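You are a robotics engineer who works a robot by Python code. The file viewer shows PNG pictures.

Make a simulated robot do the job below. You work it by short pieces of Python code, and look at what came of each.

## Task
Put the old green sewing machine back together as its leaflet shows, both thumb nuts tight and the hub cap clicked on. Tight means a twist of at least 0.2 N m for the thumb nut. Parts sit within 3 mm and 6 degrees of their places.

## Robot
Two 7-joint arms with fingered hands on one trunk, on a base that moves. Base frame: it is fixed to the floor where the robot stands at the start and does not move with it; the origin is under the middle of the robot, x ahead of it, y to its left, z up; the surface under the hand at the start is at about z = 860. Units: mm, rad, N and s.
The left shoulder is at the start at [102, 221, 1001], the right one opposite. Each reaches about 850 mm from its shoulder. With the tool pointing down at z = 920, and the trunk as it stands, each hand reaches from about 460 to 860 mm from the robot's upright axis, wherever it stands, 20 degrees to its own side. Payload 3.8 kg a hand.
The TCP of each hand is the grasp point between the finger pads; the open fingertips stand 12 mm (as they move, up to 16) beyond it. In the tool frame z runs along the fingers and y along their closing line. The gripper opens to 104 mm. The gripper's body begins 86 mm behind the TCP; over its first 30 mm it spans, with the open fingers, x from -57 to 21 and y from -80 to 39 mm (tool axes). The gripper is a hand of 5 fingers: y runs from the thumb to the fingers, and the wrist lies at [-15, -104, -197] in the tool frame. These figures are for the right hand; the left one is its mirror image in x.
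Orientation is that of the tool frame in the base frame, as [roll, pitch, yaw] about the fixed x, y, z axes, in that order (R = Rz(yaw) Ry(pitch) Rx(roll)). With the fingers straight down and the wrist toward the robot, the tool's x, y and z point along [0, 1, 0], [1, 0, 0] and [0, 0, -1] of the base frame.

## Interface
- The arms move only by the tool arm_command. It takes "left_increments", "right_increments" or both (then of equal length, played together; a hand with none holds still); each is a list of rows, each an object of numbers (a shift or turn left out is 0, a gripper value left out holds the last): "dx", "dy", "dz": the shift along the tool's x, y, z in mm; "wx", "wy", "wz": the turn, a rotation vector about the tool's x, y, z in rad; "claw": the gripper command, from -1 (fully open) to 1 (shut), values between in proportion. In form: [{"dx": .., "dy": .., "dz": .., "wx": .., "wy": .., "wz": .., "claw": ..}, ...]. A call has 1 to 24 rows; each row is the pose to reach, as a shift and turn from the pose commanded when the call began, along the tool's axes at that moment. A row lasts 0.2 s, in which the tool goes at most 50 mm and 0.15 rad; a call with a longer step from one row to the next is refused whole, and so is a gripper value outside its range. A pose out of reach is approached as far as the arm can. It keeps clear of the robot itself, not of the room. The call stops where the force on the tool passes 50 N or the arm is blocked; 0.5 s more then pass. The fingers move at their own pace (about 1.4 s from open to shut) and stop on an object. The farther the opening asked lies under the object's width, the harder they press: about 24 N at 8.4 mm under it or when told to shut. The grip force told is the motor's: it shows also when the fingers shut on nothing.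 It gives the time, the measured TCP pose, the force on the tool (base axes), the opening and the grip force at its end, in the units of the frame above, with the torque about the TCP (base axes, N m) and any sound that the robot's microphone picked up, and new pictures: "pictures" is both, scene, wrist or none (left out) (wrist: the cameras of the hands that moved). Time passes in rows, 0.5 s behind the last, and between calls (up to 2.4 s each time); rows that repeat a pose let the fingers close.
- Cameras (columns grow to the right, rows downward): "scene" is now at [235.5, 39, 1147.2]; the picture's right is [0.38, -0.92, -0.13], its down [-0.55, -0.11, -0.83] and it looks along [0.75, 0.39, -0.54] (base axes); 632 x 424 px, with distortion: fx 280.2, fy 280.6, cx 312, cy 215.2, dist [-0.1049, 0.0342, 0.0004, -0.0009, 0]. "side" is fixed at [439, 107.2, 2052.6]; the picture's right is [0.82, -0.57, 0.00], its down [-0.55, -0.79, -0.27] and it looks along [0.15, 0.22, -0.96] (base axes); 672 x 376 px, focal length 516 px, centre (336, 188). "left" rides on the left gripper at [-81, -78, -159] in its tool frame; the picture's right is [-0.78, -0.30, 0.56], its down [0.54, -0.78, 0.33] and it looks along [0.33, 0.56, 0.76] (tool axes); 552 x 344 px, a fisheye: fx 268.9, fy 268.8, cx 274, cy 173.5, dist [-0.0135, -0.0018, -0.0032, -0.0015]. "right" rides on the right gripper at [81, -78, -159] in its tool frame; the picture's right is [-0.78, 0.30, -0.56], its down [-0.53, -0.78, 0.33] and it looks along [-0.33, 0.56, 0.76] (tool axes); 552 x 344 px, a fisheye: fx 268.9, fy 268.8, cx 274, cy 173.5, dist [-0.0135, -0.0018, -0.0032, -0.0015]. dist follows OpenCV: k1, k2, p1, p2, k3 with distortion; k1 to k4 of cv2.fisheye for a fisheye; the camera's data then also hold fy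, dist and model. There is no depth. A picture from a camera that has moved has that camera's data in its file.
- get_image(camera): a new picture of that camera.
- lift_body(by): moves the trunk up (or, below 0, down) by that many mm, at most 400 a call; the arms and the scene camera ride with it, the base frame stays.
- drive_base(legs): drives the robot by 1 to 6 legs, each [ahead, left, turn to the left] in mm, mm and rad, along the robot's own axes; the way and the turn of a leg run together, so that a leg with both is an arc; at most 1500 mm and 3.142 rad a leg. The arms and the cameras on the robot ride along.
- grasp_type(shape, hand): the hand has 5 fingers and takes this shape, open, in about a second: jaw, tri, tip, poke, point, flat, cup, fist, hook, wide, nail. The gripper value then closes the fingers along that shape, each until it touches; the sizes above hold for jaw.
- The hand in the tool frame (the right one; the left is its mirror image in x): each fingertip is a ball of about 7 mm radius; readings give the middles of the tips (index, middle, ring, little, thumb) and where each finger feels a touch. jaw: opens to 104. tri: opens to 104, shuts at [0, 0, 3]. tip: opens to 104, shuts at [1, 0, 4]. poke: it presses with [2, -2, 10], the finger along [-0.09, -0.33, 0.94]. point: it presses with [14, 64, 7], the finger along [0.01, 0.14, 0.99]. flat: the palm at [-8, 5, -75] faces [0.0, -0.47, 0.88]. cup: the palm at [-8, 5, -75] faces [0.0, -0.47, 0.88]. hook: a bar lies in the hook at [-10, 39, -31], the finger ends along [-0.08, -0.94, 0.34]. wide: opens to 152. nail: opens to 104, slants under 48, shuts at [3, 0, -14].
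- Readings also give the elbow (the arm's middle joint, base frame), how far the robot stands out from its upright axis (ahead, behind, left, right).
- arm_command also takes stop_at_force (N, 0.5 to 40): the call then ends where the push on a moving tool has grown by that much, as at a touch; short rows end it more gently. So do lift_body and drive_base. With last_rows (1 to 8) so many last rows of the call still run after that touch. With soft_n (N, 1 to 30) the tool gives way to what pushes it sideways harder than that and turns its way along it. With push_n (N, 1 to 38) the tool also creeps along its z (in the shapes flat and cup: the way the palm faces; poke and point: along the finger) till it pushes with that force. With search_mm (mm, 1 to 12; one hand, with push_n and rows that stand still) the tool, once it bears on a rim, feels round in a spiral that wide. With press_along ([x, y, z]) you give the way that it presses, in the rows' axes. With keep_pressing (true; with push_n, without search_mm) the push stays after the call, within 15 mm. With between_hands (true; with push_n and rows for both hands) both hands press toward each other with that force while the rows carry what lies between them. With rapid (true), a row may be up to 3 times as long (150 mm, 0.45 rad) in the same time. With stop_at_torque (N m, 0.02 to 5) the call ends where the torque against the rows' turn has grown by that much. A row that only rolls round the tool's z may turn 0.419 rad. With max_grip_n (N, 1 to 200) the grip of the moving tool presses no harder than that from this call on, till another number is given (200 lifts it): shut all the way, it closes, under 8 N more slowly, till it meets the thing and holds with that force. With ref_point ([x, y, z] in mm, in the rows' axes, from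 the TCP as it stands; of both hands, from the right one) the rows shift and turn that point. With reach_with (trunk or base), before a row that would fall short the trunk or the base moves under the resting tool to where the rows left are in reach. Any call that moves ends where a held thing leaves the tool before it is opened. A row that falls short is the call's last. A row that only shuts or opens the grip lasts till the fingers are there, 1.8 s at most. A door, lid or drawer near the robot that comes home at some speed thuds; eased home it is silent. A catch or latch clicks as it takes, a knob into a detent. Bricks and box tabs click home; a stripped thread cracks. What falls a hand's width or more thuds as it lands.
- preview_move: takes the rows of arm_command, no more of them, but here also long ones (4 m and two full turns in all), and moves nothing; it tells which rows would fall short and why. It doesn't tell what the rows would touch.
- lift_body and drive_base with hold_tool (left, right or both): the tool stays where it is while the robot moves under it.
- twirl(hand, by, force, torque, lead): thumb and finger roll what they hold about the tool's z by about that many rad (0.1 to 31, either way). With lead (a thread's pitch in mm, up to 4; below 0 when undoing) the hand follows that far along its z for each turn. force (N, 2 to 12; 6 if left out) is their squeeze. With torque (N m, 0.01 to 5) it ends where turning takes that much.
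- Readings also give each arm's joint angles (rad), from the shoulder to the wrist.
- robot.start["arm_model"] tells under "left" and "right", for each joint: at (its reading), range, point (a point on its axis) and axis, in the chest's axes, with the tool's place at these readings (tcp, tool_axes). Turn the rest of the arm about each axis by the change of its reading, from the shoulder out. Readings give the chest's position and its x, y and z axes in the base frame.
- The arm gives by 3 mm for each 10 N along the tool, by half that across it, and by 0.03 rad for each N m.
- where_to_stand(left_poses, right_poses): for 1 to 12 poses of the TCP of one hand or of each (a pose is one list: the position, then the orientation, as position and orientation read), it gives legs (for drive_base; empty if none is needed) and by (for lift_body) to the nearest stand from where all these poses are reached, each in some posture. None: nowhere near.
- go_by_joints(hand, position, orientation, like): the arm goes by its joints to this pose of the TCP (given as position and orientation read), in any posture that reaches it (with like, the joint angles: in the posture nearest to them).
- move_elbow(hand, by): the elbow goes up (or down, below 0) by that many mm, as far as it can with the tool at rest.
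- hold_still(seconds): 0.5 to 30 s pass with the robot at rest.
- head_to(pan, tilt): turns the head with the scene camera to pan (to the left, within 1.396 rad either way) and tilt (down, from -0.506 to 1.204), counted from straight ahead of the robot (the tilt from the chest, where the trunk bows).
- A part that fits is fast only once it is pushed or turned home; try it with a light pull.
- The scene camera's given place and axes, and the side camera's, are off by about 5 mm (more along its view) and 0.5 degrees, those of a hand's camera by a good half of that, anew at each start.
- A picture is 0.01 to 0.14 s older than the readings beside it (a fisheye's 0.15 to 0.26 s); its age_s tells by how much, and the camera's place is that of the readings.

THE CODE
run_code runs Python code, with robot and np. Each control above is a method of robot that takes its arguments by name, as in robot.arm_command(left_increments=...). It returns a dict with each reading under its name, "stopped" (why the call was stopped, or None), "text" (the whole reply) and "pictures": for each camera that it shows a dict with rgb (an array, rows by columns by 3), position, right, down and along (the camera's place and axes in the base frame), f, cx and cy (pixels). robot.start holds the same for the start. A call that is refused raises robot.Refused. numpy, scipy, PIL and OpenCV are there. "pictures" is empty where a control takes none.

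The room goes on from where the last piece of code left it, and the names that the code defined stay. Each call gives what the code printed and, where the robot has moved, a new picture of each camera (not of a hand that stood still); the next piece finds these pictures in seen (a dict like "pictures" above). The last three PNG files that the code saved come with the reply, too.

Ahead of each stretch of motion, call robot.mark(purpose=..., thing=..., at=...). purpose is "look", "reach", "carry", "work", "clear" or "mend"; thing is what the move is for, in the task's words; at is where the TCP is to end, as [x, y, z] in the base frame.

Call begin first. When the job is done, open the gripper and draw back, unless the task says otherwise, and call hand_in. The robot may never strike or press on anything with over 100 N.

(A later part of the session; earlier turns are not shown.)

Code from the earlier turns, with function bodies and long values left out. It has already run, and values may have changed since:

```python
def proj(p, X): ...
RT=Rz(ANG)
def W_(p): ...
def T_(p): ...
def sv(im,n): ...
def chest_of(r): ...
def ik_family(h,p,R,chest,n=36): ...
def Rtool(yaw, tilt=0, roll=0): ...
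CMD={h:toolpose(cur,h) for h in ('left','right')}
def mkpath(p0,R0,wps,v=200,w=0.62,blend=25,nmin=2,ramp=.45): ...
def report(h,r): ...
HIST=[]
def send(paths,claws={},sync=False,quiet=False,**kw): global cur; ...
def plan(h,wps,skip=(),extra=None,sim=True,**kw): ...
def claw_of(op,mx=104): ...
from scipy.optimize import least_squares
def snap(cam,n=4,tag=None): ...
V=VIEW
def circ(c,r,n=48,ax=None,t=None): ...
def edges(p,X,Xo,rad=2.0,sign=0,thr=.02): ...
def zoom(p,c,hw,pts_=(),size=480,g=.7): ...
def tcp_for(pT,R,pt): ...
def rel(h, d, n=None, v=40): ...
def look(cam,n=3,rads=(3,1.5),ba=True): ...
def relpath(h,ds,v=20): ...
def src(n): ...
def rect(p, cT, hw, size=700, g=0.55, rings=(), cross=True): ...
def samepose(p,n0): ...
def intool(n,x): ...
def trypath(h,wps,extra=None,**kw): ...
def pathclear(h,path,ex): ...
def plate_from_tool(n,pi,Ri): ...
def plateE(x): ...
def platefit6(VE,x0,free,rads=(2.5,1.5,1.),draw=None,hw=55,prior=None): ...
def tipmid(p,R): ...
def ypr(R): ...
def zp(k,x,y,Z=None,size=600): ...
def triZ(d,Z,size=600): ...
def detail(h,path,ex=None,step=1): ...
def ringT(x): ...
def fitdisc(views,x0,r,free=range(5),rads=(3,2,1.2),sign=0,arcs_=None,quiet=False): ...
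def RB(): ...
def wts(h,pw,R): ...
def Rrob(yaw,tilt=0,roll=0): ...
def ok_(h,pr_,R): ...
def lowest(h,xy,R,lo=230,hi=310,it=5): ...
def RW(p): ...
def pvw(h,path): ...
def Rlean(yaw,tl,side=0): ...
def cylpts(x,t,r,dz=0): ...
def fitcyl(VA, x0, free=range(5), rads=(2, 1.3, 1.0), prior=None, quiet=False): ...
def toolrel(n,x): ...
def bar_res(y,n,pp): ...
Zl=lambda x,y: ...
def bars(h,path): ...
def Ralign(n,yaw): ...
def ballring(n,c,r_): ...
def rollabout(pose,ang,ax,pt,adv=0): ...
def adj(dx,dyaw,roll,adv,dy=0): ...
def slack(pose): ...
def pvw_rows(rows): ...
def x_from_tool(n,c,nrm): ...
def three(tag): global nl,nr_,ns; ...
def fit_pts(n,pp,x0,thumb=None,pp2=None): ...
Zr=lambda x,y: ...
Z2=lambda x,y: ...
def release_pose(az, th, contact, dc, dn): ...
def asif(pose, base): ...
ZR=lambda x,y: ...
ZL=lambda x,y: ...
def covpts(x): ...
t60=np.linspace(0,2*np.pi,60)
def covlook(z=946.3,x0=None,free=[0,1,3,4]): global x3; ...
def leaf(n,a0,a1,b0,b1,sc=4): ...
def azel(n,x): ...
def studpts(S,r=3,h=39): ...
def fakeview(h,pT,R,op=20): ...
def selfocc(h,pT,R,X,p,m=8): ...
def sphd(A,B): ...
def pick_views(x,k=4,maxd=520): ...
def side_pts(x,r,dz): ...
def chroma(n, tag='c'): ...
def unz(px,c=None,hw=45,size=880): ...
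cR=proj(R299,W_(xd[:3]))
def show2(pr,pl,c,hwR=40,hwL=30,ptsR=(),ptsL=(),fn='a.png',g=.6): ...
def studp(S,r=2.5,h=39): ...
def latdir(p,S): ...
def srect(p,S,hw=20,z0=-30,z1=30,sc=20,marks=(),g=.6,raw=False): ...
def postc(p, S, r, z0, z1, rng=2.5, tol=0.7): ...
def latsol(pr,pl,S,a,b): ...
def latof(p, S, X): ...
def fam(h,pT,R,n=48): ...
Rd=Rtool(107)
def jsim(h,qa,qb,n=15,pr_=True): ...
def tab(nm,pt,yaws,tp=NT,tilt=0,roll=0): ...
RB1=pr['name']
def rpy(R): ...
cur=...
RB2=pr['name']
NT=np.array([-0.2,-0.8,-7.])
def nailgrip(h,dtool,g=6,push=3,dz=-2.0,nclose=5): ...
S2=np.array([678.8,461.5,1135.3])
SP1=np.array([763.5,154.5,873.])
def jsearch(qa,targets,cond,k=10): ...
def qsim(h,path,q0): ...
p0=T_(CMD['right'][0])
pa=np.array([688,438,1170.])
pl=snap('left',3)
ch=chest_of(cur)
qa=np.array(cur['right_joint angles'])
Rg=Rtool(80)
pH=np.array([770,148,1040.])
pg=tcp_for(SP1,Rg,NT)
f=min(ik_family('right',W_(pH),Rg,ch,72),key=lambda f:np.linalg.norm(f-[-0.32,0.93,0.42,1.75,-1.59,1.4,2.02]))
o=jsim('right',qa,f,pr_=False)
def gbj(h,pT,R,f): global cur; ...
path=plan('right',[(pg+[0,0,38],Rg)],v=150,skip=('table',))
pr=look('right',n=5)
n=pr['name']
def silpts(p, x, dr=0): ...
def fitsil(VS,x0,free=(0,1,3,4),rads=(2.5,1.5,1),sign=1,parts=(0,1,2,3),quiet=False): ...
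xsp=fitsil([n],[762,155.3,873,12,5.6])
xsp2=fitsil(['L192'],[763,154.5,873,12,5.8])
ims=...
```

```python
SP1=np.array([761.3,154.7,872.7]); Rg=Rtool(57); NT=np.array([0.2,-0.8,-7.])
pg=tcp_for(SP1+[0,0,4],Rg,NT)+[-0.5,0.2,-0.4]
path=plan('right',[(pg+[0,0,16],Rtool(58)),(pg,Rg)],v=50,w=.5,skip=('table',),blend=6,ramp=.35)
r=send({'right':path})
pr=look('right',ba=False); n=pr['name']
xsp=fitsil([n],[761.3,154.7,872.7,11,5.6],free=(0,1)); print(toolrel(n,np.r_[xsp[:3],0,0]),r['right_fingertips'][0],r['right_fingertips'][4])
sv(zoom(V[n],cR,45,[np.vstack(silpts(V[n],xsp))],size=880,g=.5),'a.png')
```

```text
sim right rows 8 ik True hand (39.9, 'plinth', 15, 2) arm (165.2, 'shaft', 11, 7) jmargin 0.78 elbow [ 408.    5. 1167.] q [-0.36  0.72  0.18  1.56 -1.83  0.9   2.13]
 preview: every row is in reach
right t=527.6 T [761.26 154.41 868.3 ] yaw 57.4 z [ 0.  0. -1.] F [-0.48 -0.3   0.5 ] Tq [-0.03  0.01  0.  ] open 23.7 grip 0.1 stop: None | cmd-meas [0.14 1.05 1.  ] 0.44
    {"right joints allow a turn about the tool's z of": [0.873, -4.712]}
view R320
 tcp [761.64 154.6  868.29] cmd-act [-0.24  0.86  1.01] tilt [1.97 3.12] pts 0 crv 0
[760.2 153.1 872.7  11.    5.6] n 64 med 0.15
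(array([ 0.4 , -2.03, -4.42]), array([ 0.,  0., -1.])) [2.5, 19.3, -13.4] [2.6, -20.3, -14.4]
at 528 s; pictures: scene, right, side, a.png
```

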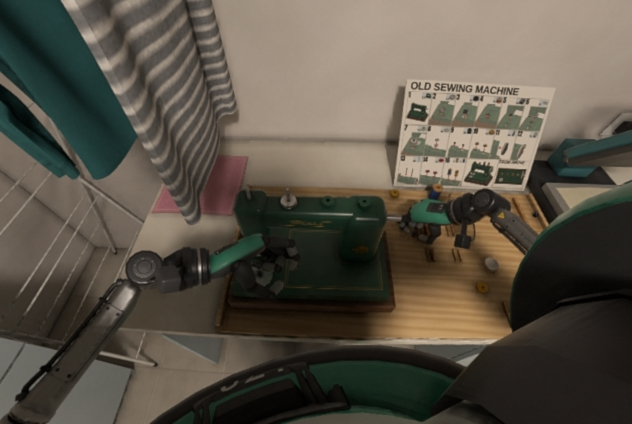

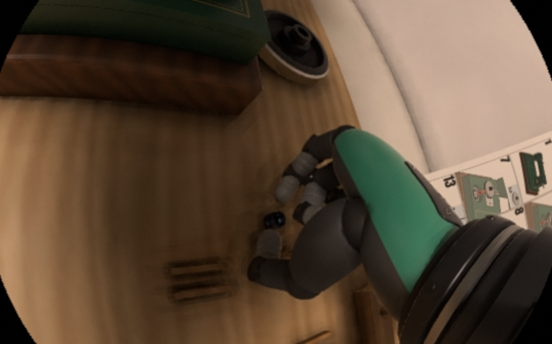

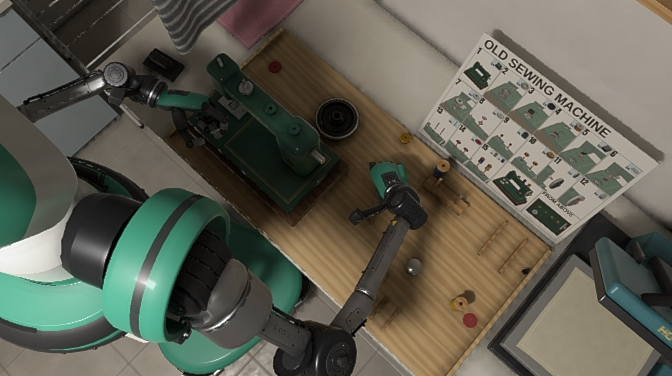

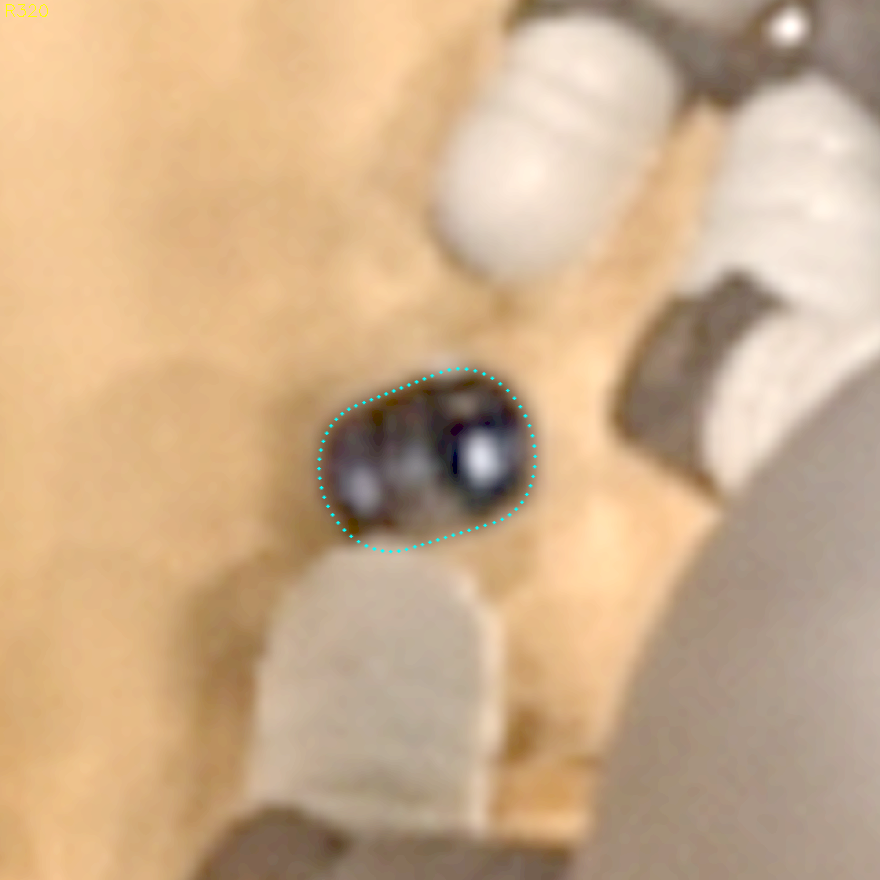

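```python
r=nailgrip('right',[-0.5,-1.1],g=6,push=2,dz=-1.0)
p1_=snap('right',3)
ok=6<r['right_opening']<14 and r['right_finger_force']>3; print(ok)
if ok:
    robot.mark(purpose='carry',thing='black spring',at=list(W_(tcp_for([679,530,1110],Rd,NT))))
    r=send({'right':rel('right',[0,0,32],n=4)}); print(r['right_fingertips'][0],r['right_fingertips'][4])
    pr=look('right',ba=False); sv(np.hstack([zoom(q,cR,36,[],size=880,g=.5) for q in (p1_,pr)]),'a.png')
else: sv(zoom(p1_,cR,45,[],size=880,g=.6),'a.png')
```

```text
right t=529.1 T [762.45 154.24 865.1 ] yaw 57.4 z [ 0.    0.01 -1.  ] F [-0.23  0.36  3.1 ] Tq [ 0.02 -0.05  0.04] open 23.6 grip 0.1 stop: None | cmd-meas [-1.23  0.02  3.2 ] 0.51
    {'left_mean force': [-0.13, 0.34, -0.19], 'right_mean force': [0.66, -0.2, 1.38], 'right_touch': [[6.1, 14.5, -7.0], None, None, None, None], "right joints allow a turn about the tool's z of": [0.873, -4.712]}
right t=530.6 T [762.55 154.22 864.7 ] yaw 57.4 z [ 0.    0.01 -1.  ] F [0.69 0.77 1.5 ] Tq [ 0.04 -0.02 -0.02] open 9.8 grip 6.0 stop: None | cmd-meas [-1.32  0.05 -0.8 ] 0.51
    {'left_mean force': [-0.03, -0.07, 0.07], 'right_mean force': [0.29, 0.4, 2.56], 'right_touch': [[4.2, 8.4, -10.7], None, None, None, [2.6, -6.7, -13.6]], "right joints allow a turn about the tool's z of": [0.873, -4.712]}
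[4.2, 10.7, -14.1] [2.8, -13.4, -15.9]
view R321
True
right t=531.9 T [760.74 153.92 897.1 ] yaw 57.4 z [ 0.  0. -1.] F [ 0.07  0.29 -0.4 ] Tq [ 0.02  0.01 -0.01] open 7.5 grip 5.8 stop: None | cmd-meas [ 0.49  0.35 -1.2 ] 0.44
    {'right_touch': [[1.6, 4.9, -12.0], None, None, None, [2.0, -6.7, -13.9]], "right joints allow a turn about the tool's z of": [0.873, -4.712]}
[2.8, 9.7, -13.2] [3.1, -13.2, -14.6]
view R322
 tcp [761.12 153.93 897.2 ] cmd-act [ 0.1   0.33 -1.3 ] tilt [2.91 2.94] pts 2 crv 0
at 532 s; pictures: scene, right, side, a.png
```

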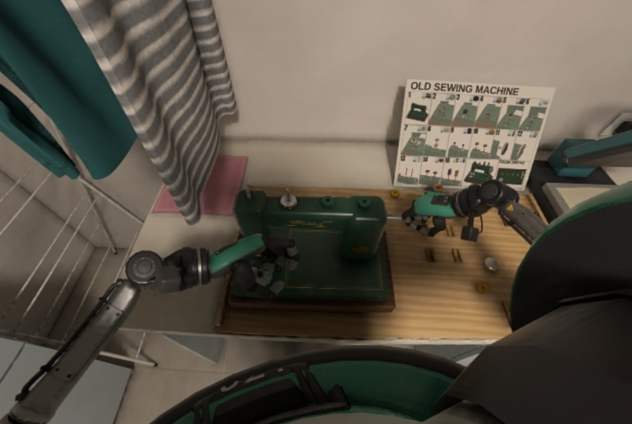

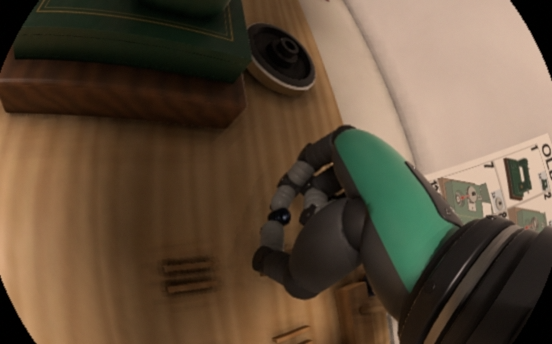

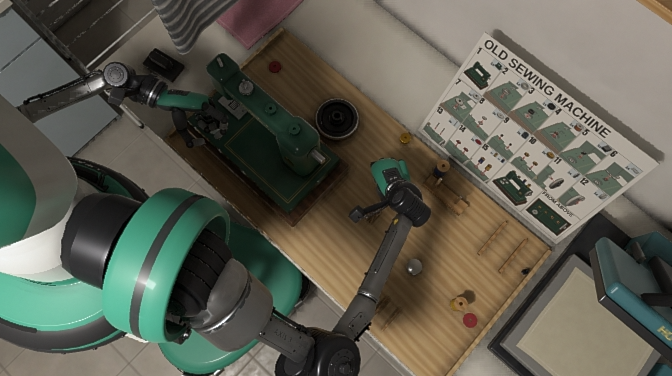

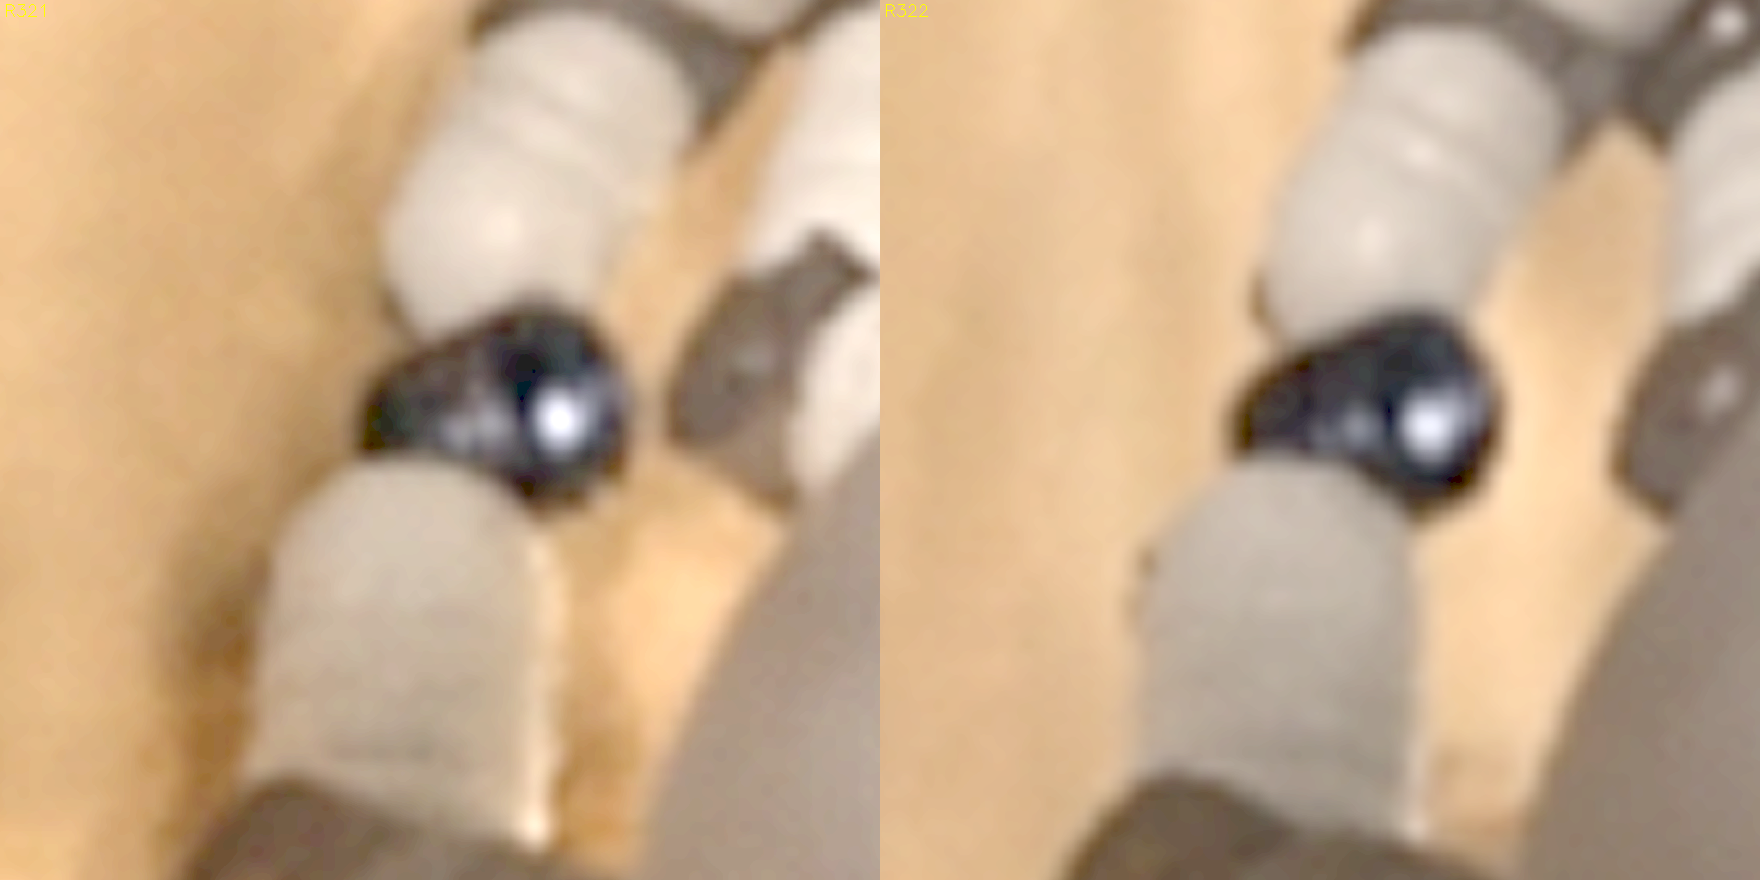

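```python
n=pr['name']; x0=x_from_tool(n,[0.5,-1,-7.3],[0,0,-1])
xsp=fitsil([n],[x0[0],x0[1],x0[2],11.3,5.7],free=(0,1,3),parts=(0,1,2,3)); SB=toolrel(n,np.r_[xsp[:3],0,0])[0]; print(SB)
sv(zoom(V[n],cR,25,[np.vstack(silpts(V[n],xsp))],size=700,g=.5),'a.png')
S1=np.array([678.8,530.3,1136.5])
a=postc(V['L318'],S1,2.5,-14,-3,rng=4); print(a, postc(V['L318'],S2,2.5,-14,-3))
for m in (RB1,RB2,'R314'): print(m,postc(V[m],S1,2.7,-22,-8),azel(m,S1),postc(V[m],S2,2.7,-22,-10))
sv(np.hstack([srect(V['L318'],S1,14,-40,12,16),srect(V['L318'],S2,14,-40,12,16),srect(V[RB1],S1,14,-40,12,16),srect(V[RB2],S1,14,-40,12,16)]),'b.png')
Rs=Rtool(102); ex=[list(SB-[0,0,6])+[8]]; pS=tcp_for(S1+[0,0,12],Rs,SB)
pathR=plan('right',[([768,152,1000],Rtool(72)),([752,215,1150],Rtool(95)),([700,430,1178],Rs),([682,505,1160],Rs),(pS,Rs)],v=190,extra=ex,blend=40,skip=('stud1',)); detail('right',pathR,ex,2)
```

```text
[763.1  154.01 904.5   10.04   5.7 ] n 57 med 0.25
[-1.64  1.16 -7.29]
(np.float64(-2.45), np.float64(2.5)) (np.float64(-1.35), np.float64(2.4))
R308 (np.float64(-0.15), np.float64(3.4)) (283, -100, 43) (np.float64(0.15), np.float64(3.35))
R309 (np.float64(0.85), np.float64(3.4)) (293, -70, 40) (np.float64(0.55), np.float64(3.4))
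R314 (np.float64(-1.7), np.float64(2.0)) (244, -108, 43) (np.float64(-0.0), np.float64(3.25))
 sim right rows 19 ik True hand (37.1, 'table', 28, 0) arm (122.2, 'pillar', 5, 18) jmargin 0.29 elbow [ 612.  143. 1213.] q [ 0.77  0.59 -0.75  1.91 -1.85  1.42  2.72]
 preview: every row is in reach
0 [762. 154. 904.] (48.7, 'plinth', 15) (37.1, 'table') (172.0, 'shaft') [-0.41  0.77  0.24  1.65 -1.81  0.95  2.19] m0.74 dsw 507 
2 [766. 153. 963.] (82.8, 'bed', 15) (96.3, 'table') (197.5, 'shaft') [-0.42  0.87  0.32  1.73 -1.69  1.1   2.14] m0.73 dsw 494 
4 [ 765.  165. 1032.] (84.5, 'shaft', 15) (110.7, 'shaft') (227.5, 'shaft') [-0.39  0.97  0.38  1.81 -1.58  1.27  2.11] m0.71 dsw 478 
6 [ 758.  193. 1098.] (66.2, 'pillar', 15) (95.4, 'shaft') (256.0, 'pillar') [-0.3   1.08  0.38  1.88 -1.46  1.4   2.12] m0.61 dsw 460 
8 [ 748.  231. 1150.] (80.8, 'pillar', 15) (85.1, 'pillar') (249.5, 'rack') [-0.11  1.2   0.24  1.93 -1.34  1.45  2.16] m0.56 dsw 444 
10 [ 732.  298. 1161.] (80.1, 'boss2', 15) (70.1, 'pillar') (245.8, 'pillar') [ 0.24  1.22 -0.14  2.01 -1.36  1.37  2.31] m0.50 dsw 415 
12 [ 715.  367. 1170.] (79.7, 'stud2', 15) (70.6, 'boss1') (220.9, 'pillar') [ 0.52  1.04 -0.38  2.04 -1.5   1.44  2.48] m0.47 dsw 396 
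14 [ 698.  436. 1175.] (63.6, 'stud2', 15) (51.2, 'stud2') (185.0, 'pillar') [ 0.69  0.84 -0.55  2.02 -1.64  1.48  2.61] m0.39 dsw 389 
16 [ 683.  503. 1157.] (40.8, 'stud2', 24) (33.5, 'stud1') (141.3, 'pillar') [ 0.76  0.66 -0.69  1.96 -1.79  1.45  2.7 ] m0.30 dsw 392 
18 [ 677.  529. 1141.] (33.1, 'stud1', 24) (9.5, 'stud1') (122.2, 'pillar') [ 0.77  0.59 -0.75  1.91 -1.85  1.42  2.72] m0.29 dsw 399
at 532 s; pictures: scene, side, a.png, b.png
```

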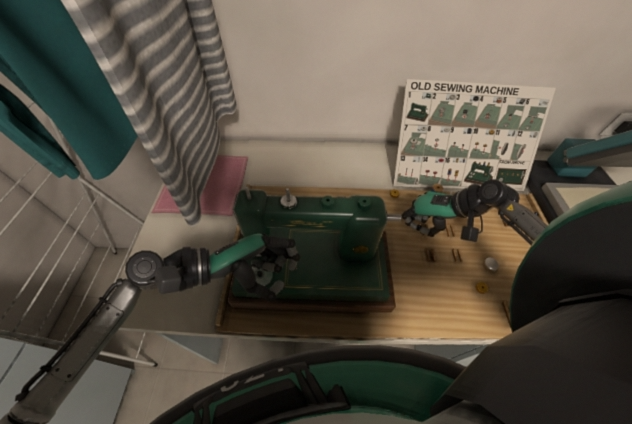

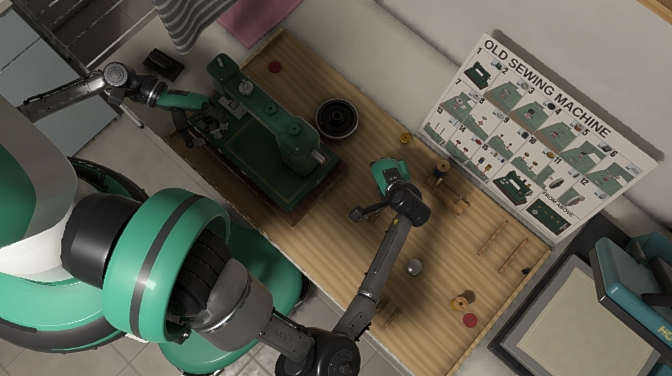

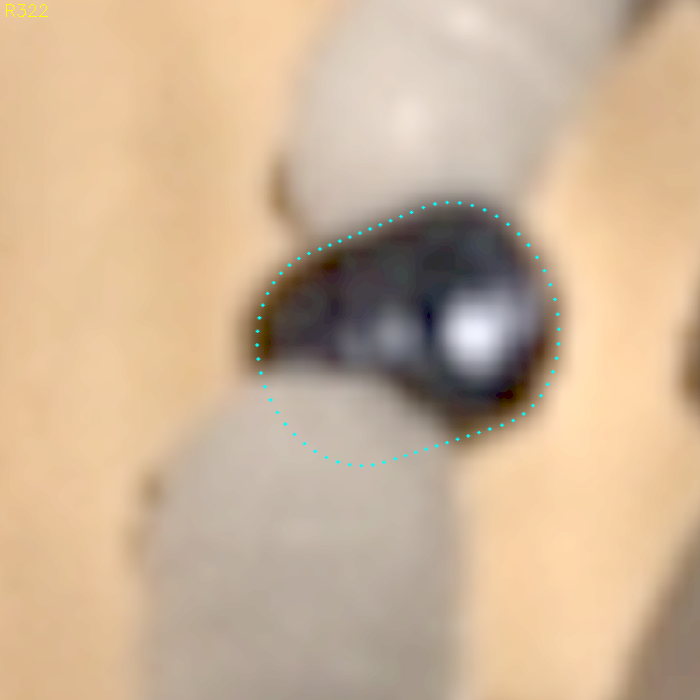

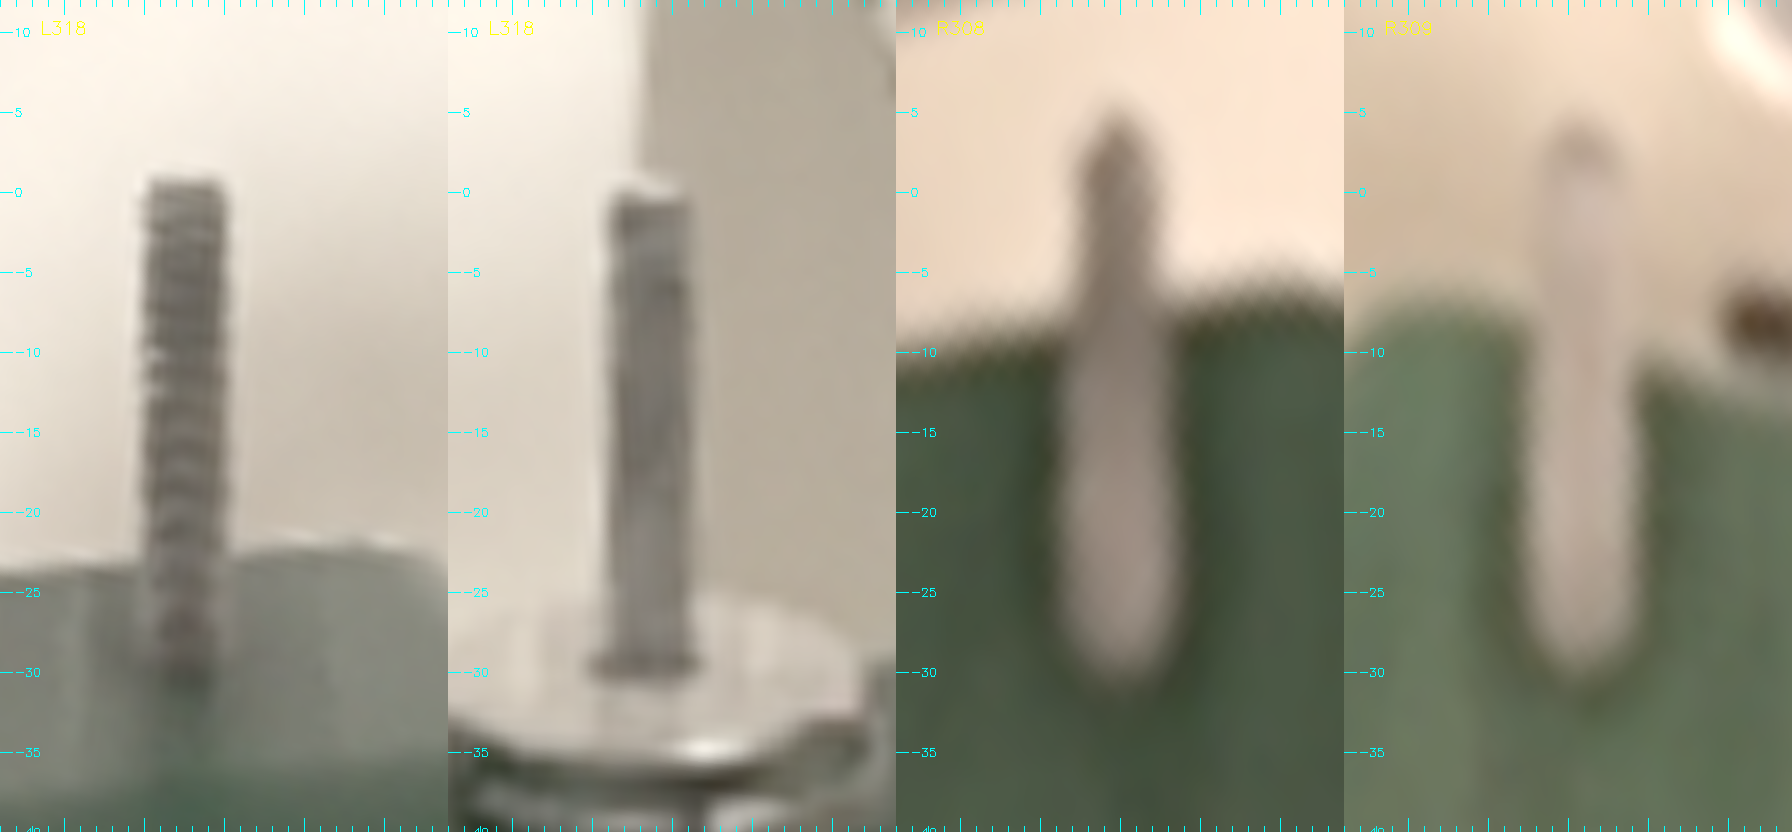

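```python
p2_=snap('right',4)
sv(np.hstack([zoom(q,cR,25,[],size=600,g=.45) for q in (V['R321'],V['R322'],p2_)]),'a.png')
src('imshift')
```

```text
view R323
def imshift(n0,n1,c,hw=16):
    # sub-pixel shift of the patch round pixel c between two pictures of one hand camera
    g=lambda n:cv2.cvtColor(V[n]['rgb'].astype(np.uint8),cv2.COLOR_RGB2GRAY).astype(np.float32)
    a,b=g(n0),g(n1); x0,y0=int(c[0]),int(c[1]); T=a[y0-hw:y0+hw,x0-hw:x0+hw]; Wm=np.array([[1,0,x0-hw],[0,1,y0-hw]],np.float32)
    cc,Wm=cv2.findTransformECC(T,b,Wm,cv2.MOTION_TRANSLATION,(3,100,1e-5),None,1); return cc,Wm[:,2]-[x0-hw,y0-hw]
at 532 s; pictures: a.png
```

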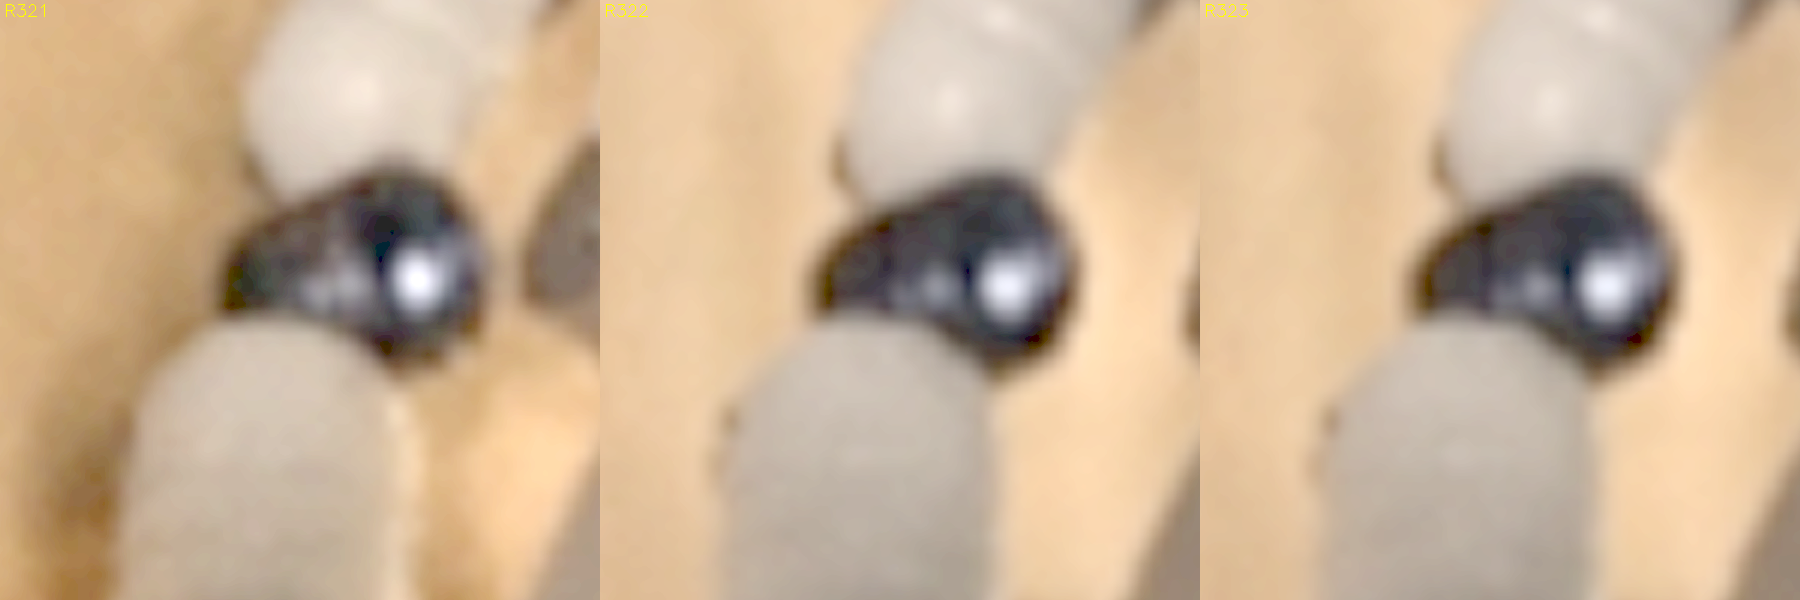

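```python
S1=np.array([678.7,531.2,1137.]); SB=np.array([-1.0,0.5,-8.0]); pS=tcp_for(S1+[0,0,11],Rs,SB)
pathR=plan('right',[([768,152,1000],Rtool(72)),([752,215,1150],Rtool(95)),([700,430,1178],Rs),([682,505,1160],Rs),(pS,Rs)],v=175,w=.5,extra=ex,blend=40,skip=('stud1',),ramp=.6)
r=send({'right':pathR}); print(r['right_joint angles'])
pr=look('right'); pl=snap('left',4); samepose(pl,'L302')
a=postc(pr,S1,2.9,-26,-16); b=postc(pl,S1,2.5,-14,-3); print(a,b,azel(pr['name'],S1),azel(pl['name'],S1))
sv(np.hstack([srect(pr,S1,20,-35,40,20,[a[0]+np.array([-2.5,0,2.5])],g=.45),srect(pl,S1,20,-35,40,20,[b[0]+np.array([-2.5,0,2.5])],g=.45)]),'a.png')
```

```text
sim right rows 21 ik True hand (34.8, 'table', 28, 0) arm (120.6, 'pillar', 4, 20) jmargin 0.29 elbow [ 612.  145. 1212.] q [ 0.77  0.58 -0.75  1.91 -1.86  1.42  2.71]
 preview: every row is in reach
right t=536.5 T [ 677.27  528.43 1139.7 ] yaw 102.0 z [-0. -0. -1.] F [-0.77  0.69 -0.1 ] Tq [ 0.01  0.03 -0.01] open 7.5 grip 5.9 stop: None | cmd-meas [0.56 2.07 0.3 ] 0.23
    {'right_touch': [[2.2, 4.9, -12.5], None, None, None, [1.3, -6.9, -13.9]], "right joints allow a turn about the tool's z of": [0.698, -5.934]}
[0.764, 0.579, -0.738, 1.909, -1.857, 1.435, 2.71]
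view R324
 tcp [ 677.84  528.43 1139.77] cmd-act [-0.01  2.07  0.23] tilt [-1.72 -1.  ] pts 2 crv 0
view L325
(np.float64(-0.7), np.float64(3.45)) (np.float64(-0.8), np.float64(2.4)) (202, -123, 55) (197, 167, 14)
at 537 s; pictures: scene, right, side, a.png
```

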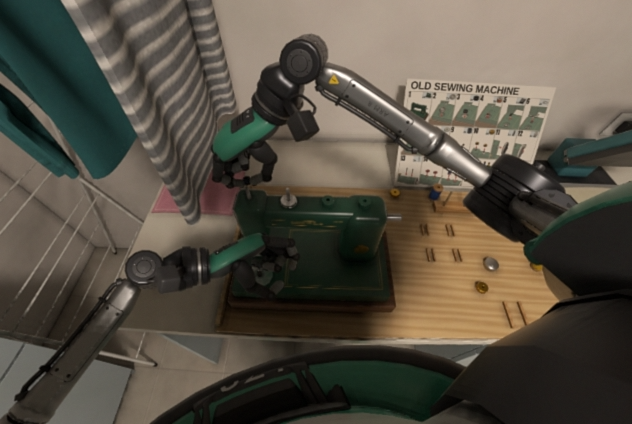

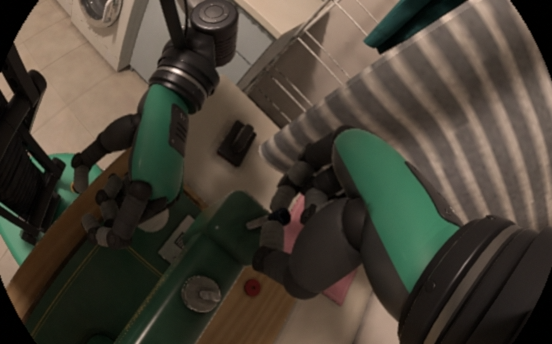

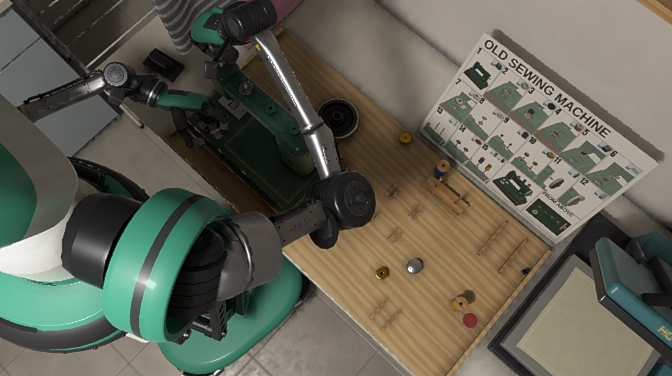

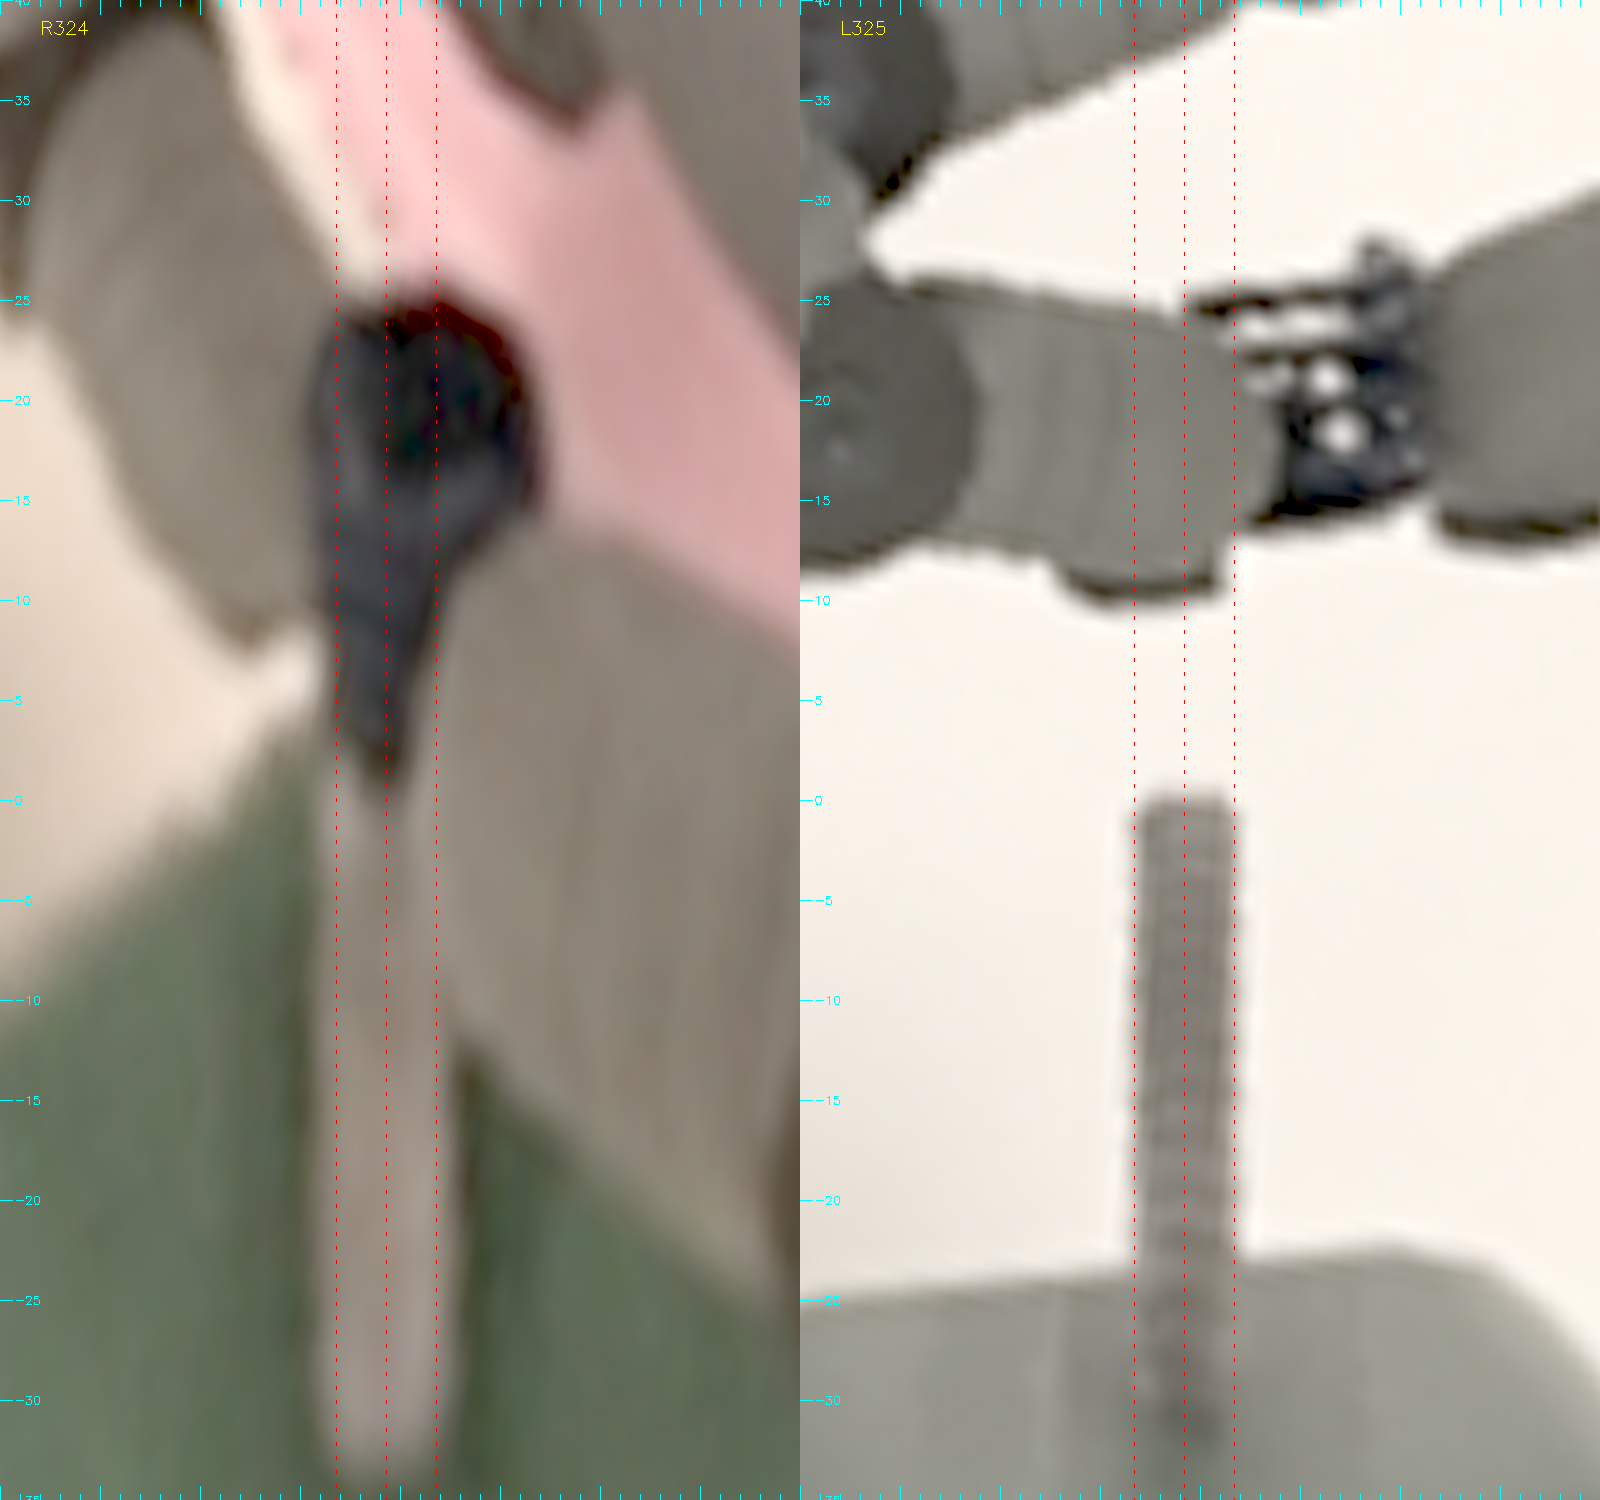

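```python
d=latsol(pr,pl,S1,-2.7,-6.2); print(d)
r=send({'right':relpath('right',[d+[0,0,-6],d+[0,0,-9.5]],v=16)})
pr=look('right',ba=False); pl=snap('left',4); samepose(pl,'L302')
a=postc(pr,S1,2.9,-28,-20); b=postc(pl,S1,2.5,-14,-3); print(a,b)
sv(np.hstack([srect(pr,S1,16,-32,30,26,[a[0]+np.array([-5.9,0,5.9])],g=.45),srect(pl,S1,16,-32,30,26,[b[0]+np.array([-5.9,0,5.9])],g=.45)]),'a.png')
```

```text
[0.78 6.18 0.  ]
right t=537.8 T [ 679.55  537.55 1130.8 ] yaw 102.0 z [-0. -0. -1.] F [-0.09 -0.39 -0.5 ] Tq [-0.01  0.03  0.  ] open 7.5 grip 5.6 stop: None | cmd-meas [-0.94 -0.87 -0.3 ] 0.18
    {'right_touch': [[2.1, 5.0, -12.1], None, None, None, [2.7, -7.1, -13.5]], "right joints allow a turn about the tool's z of": [0.698, -5.76]}
view R326
 tcp [ 679.07  537.19 1130.92] cmd-act [-0.47 -0.5  -0.42] tilt [-2.58  0.21] pts 2 crv 0
view L327
(np.float64(-0.4), np.float64(3.4)) (np.float64(-0.9), np.float64(2.35))
at 538 s; pictures: scene, right, side, a.png
```

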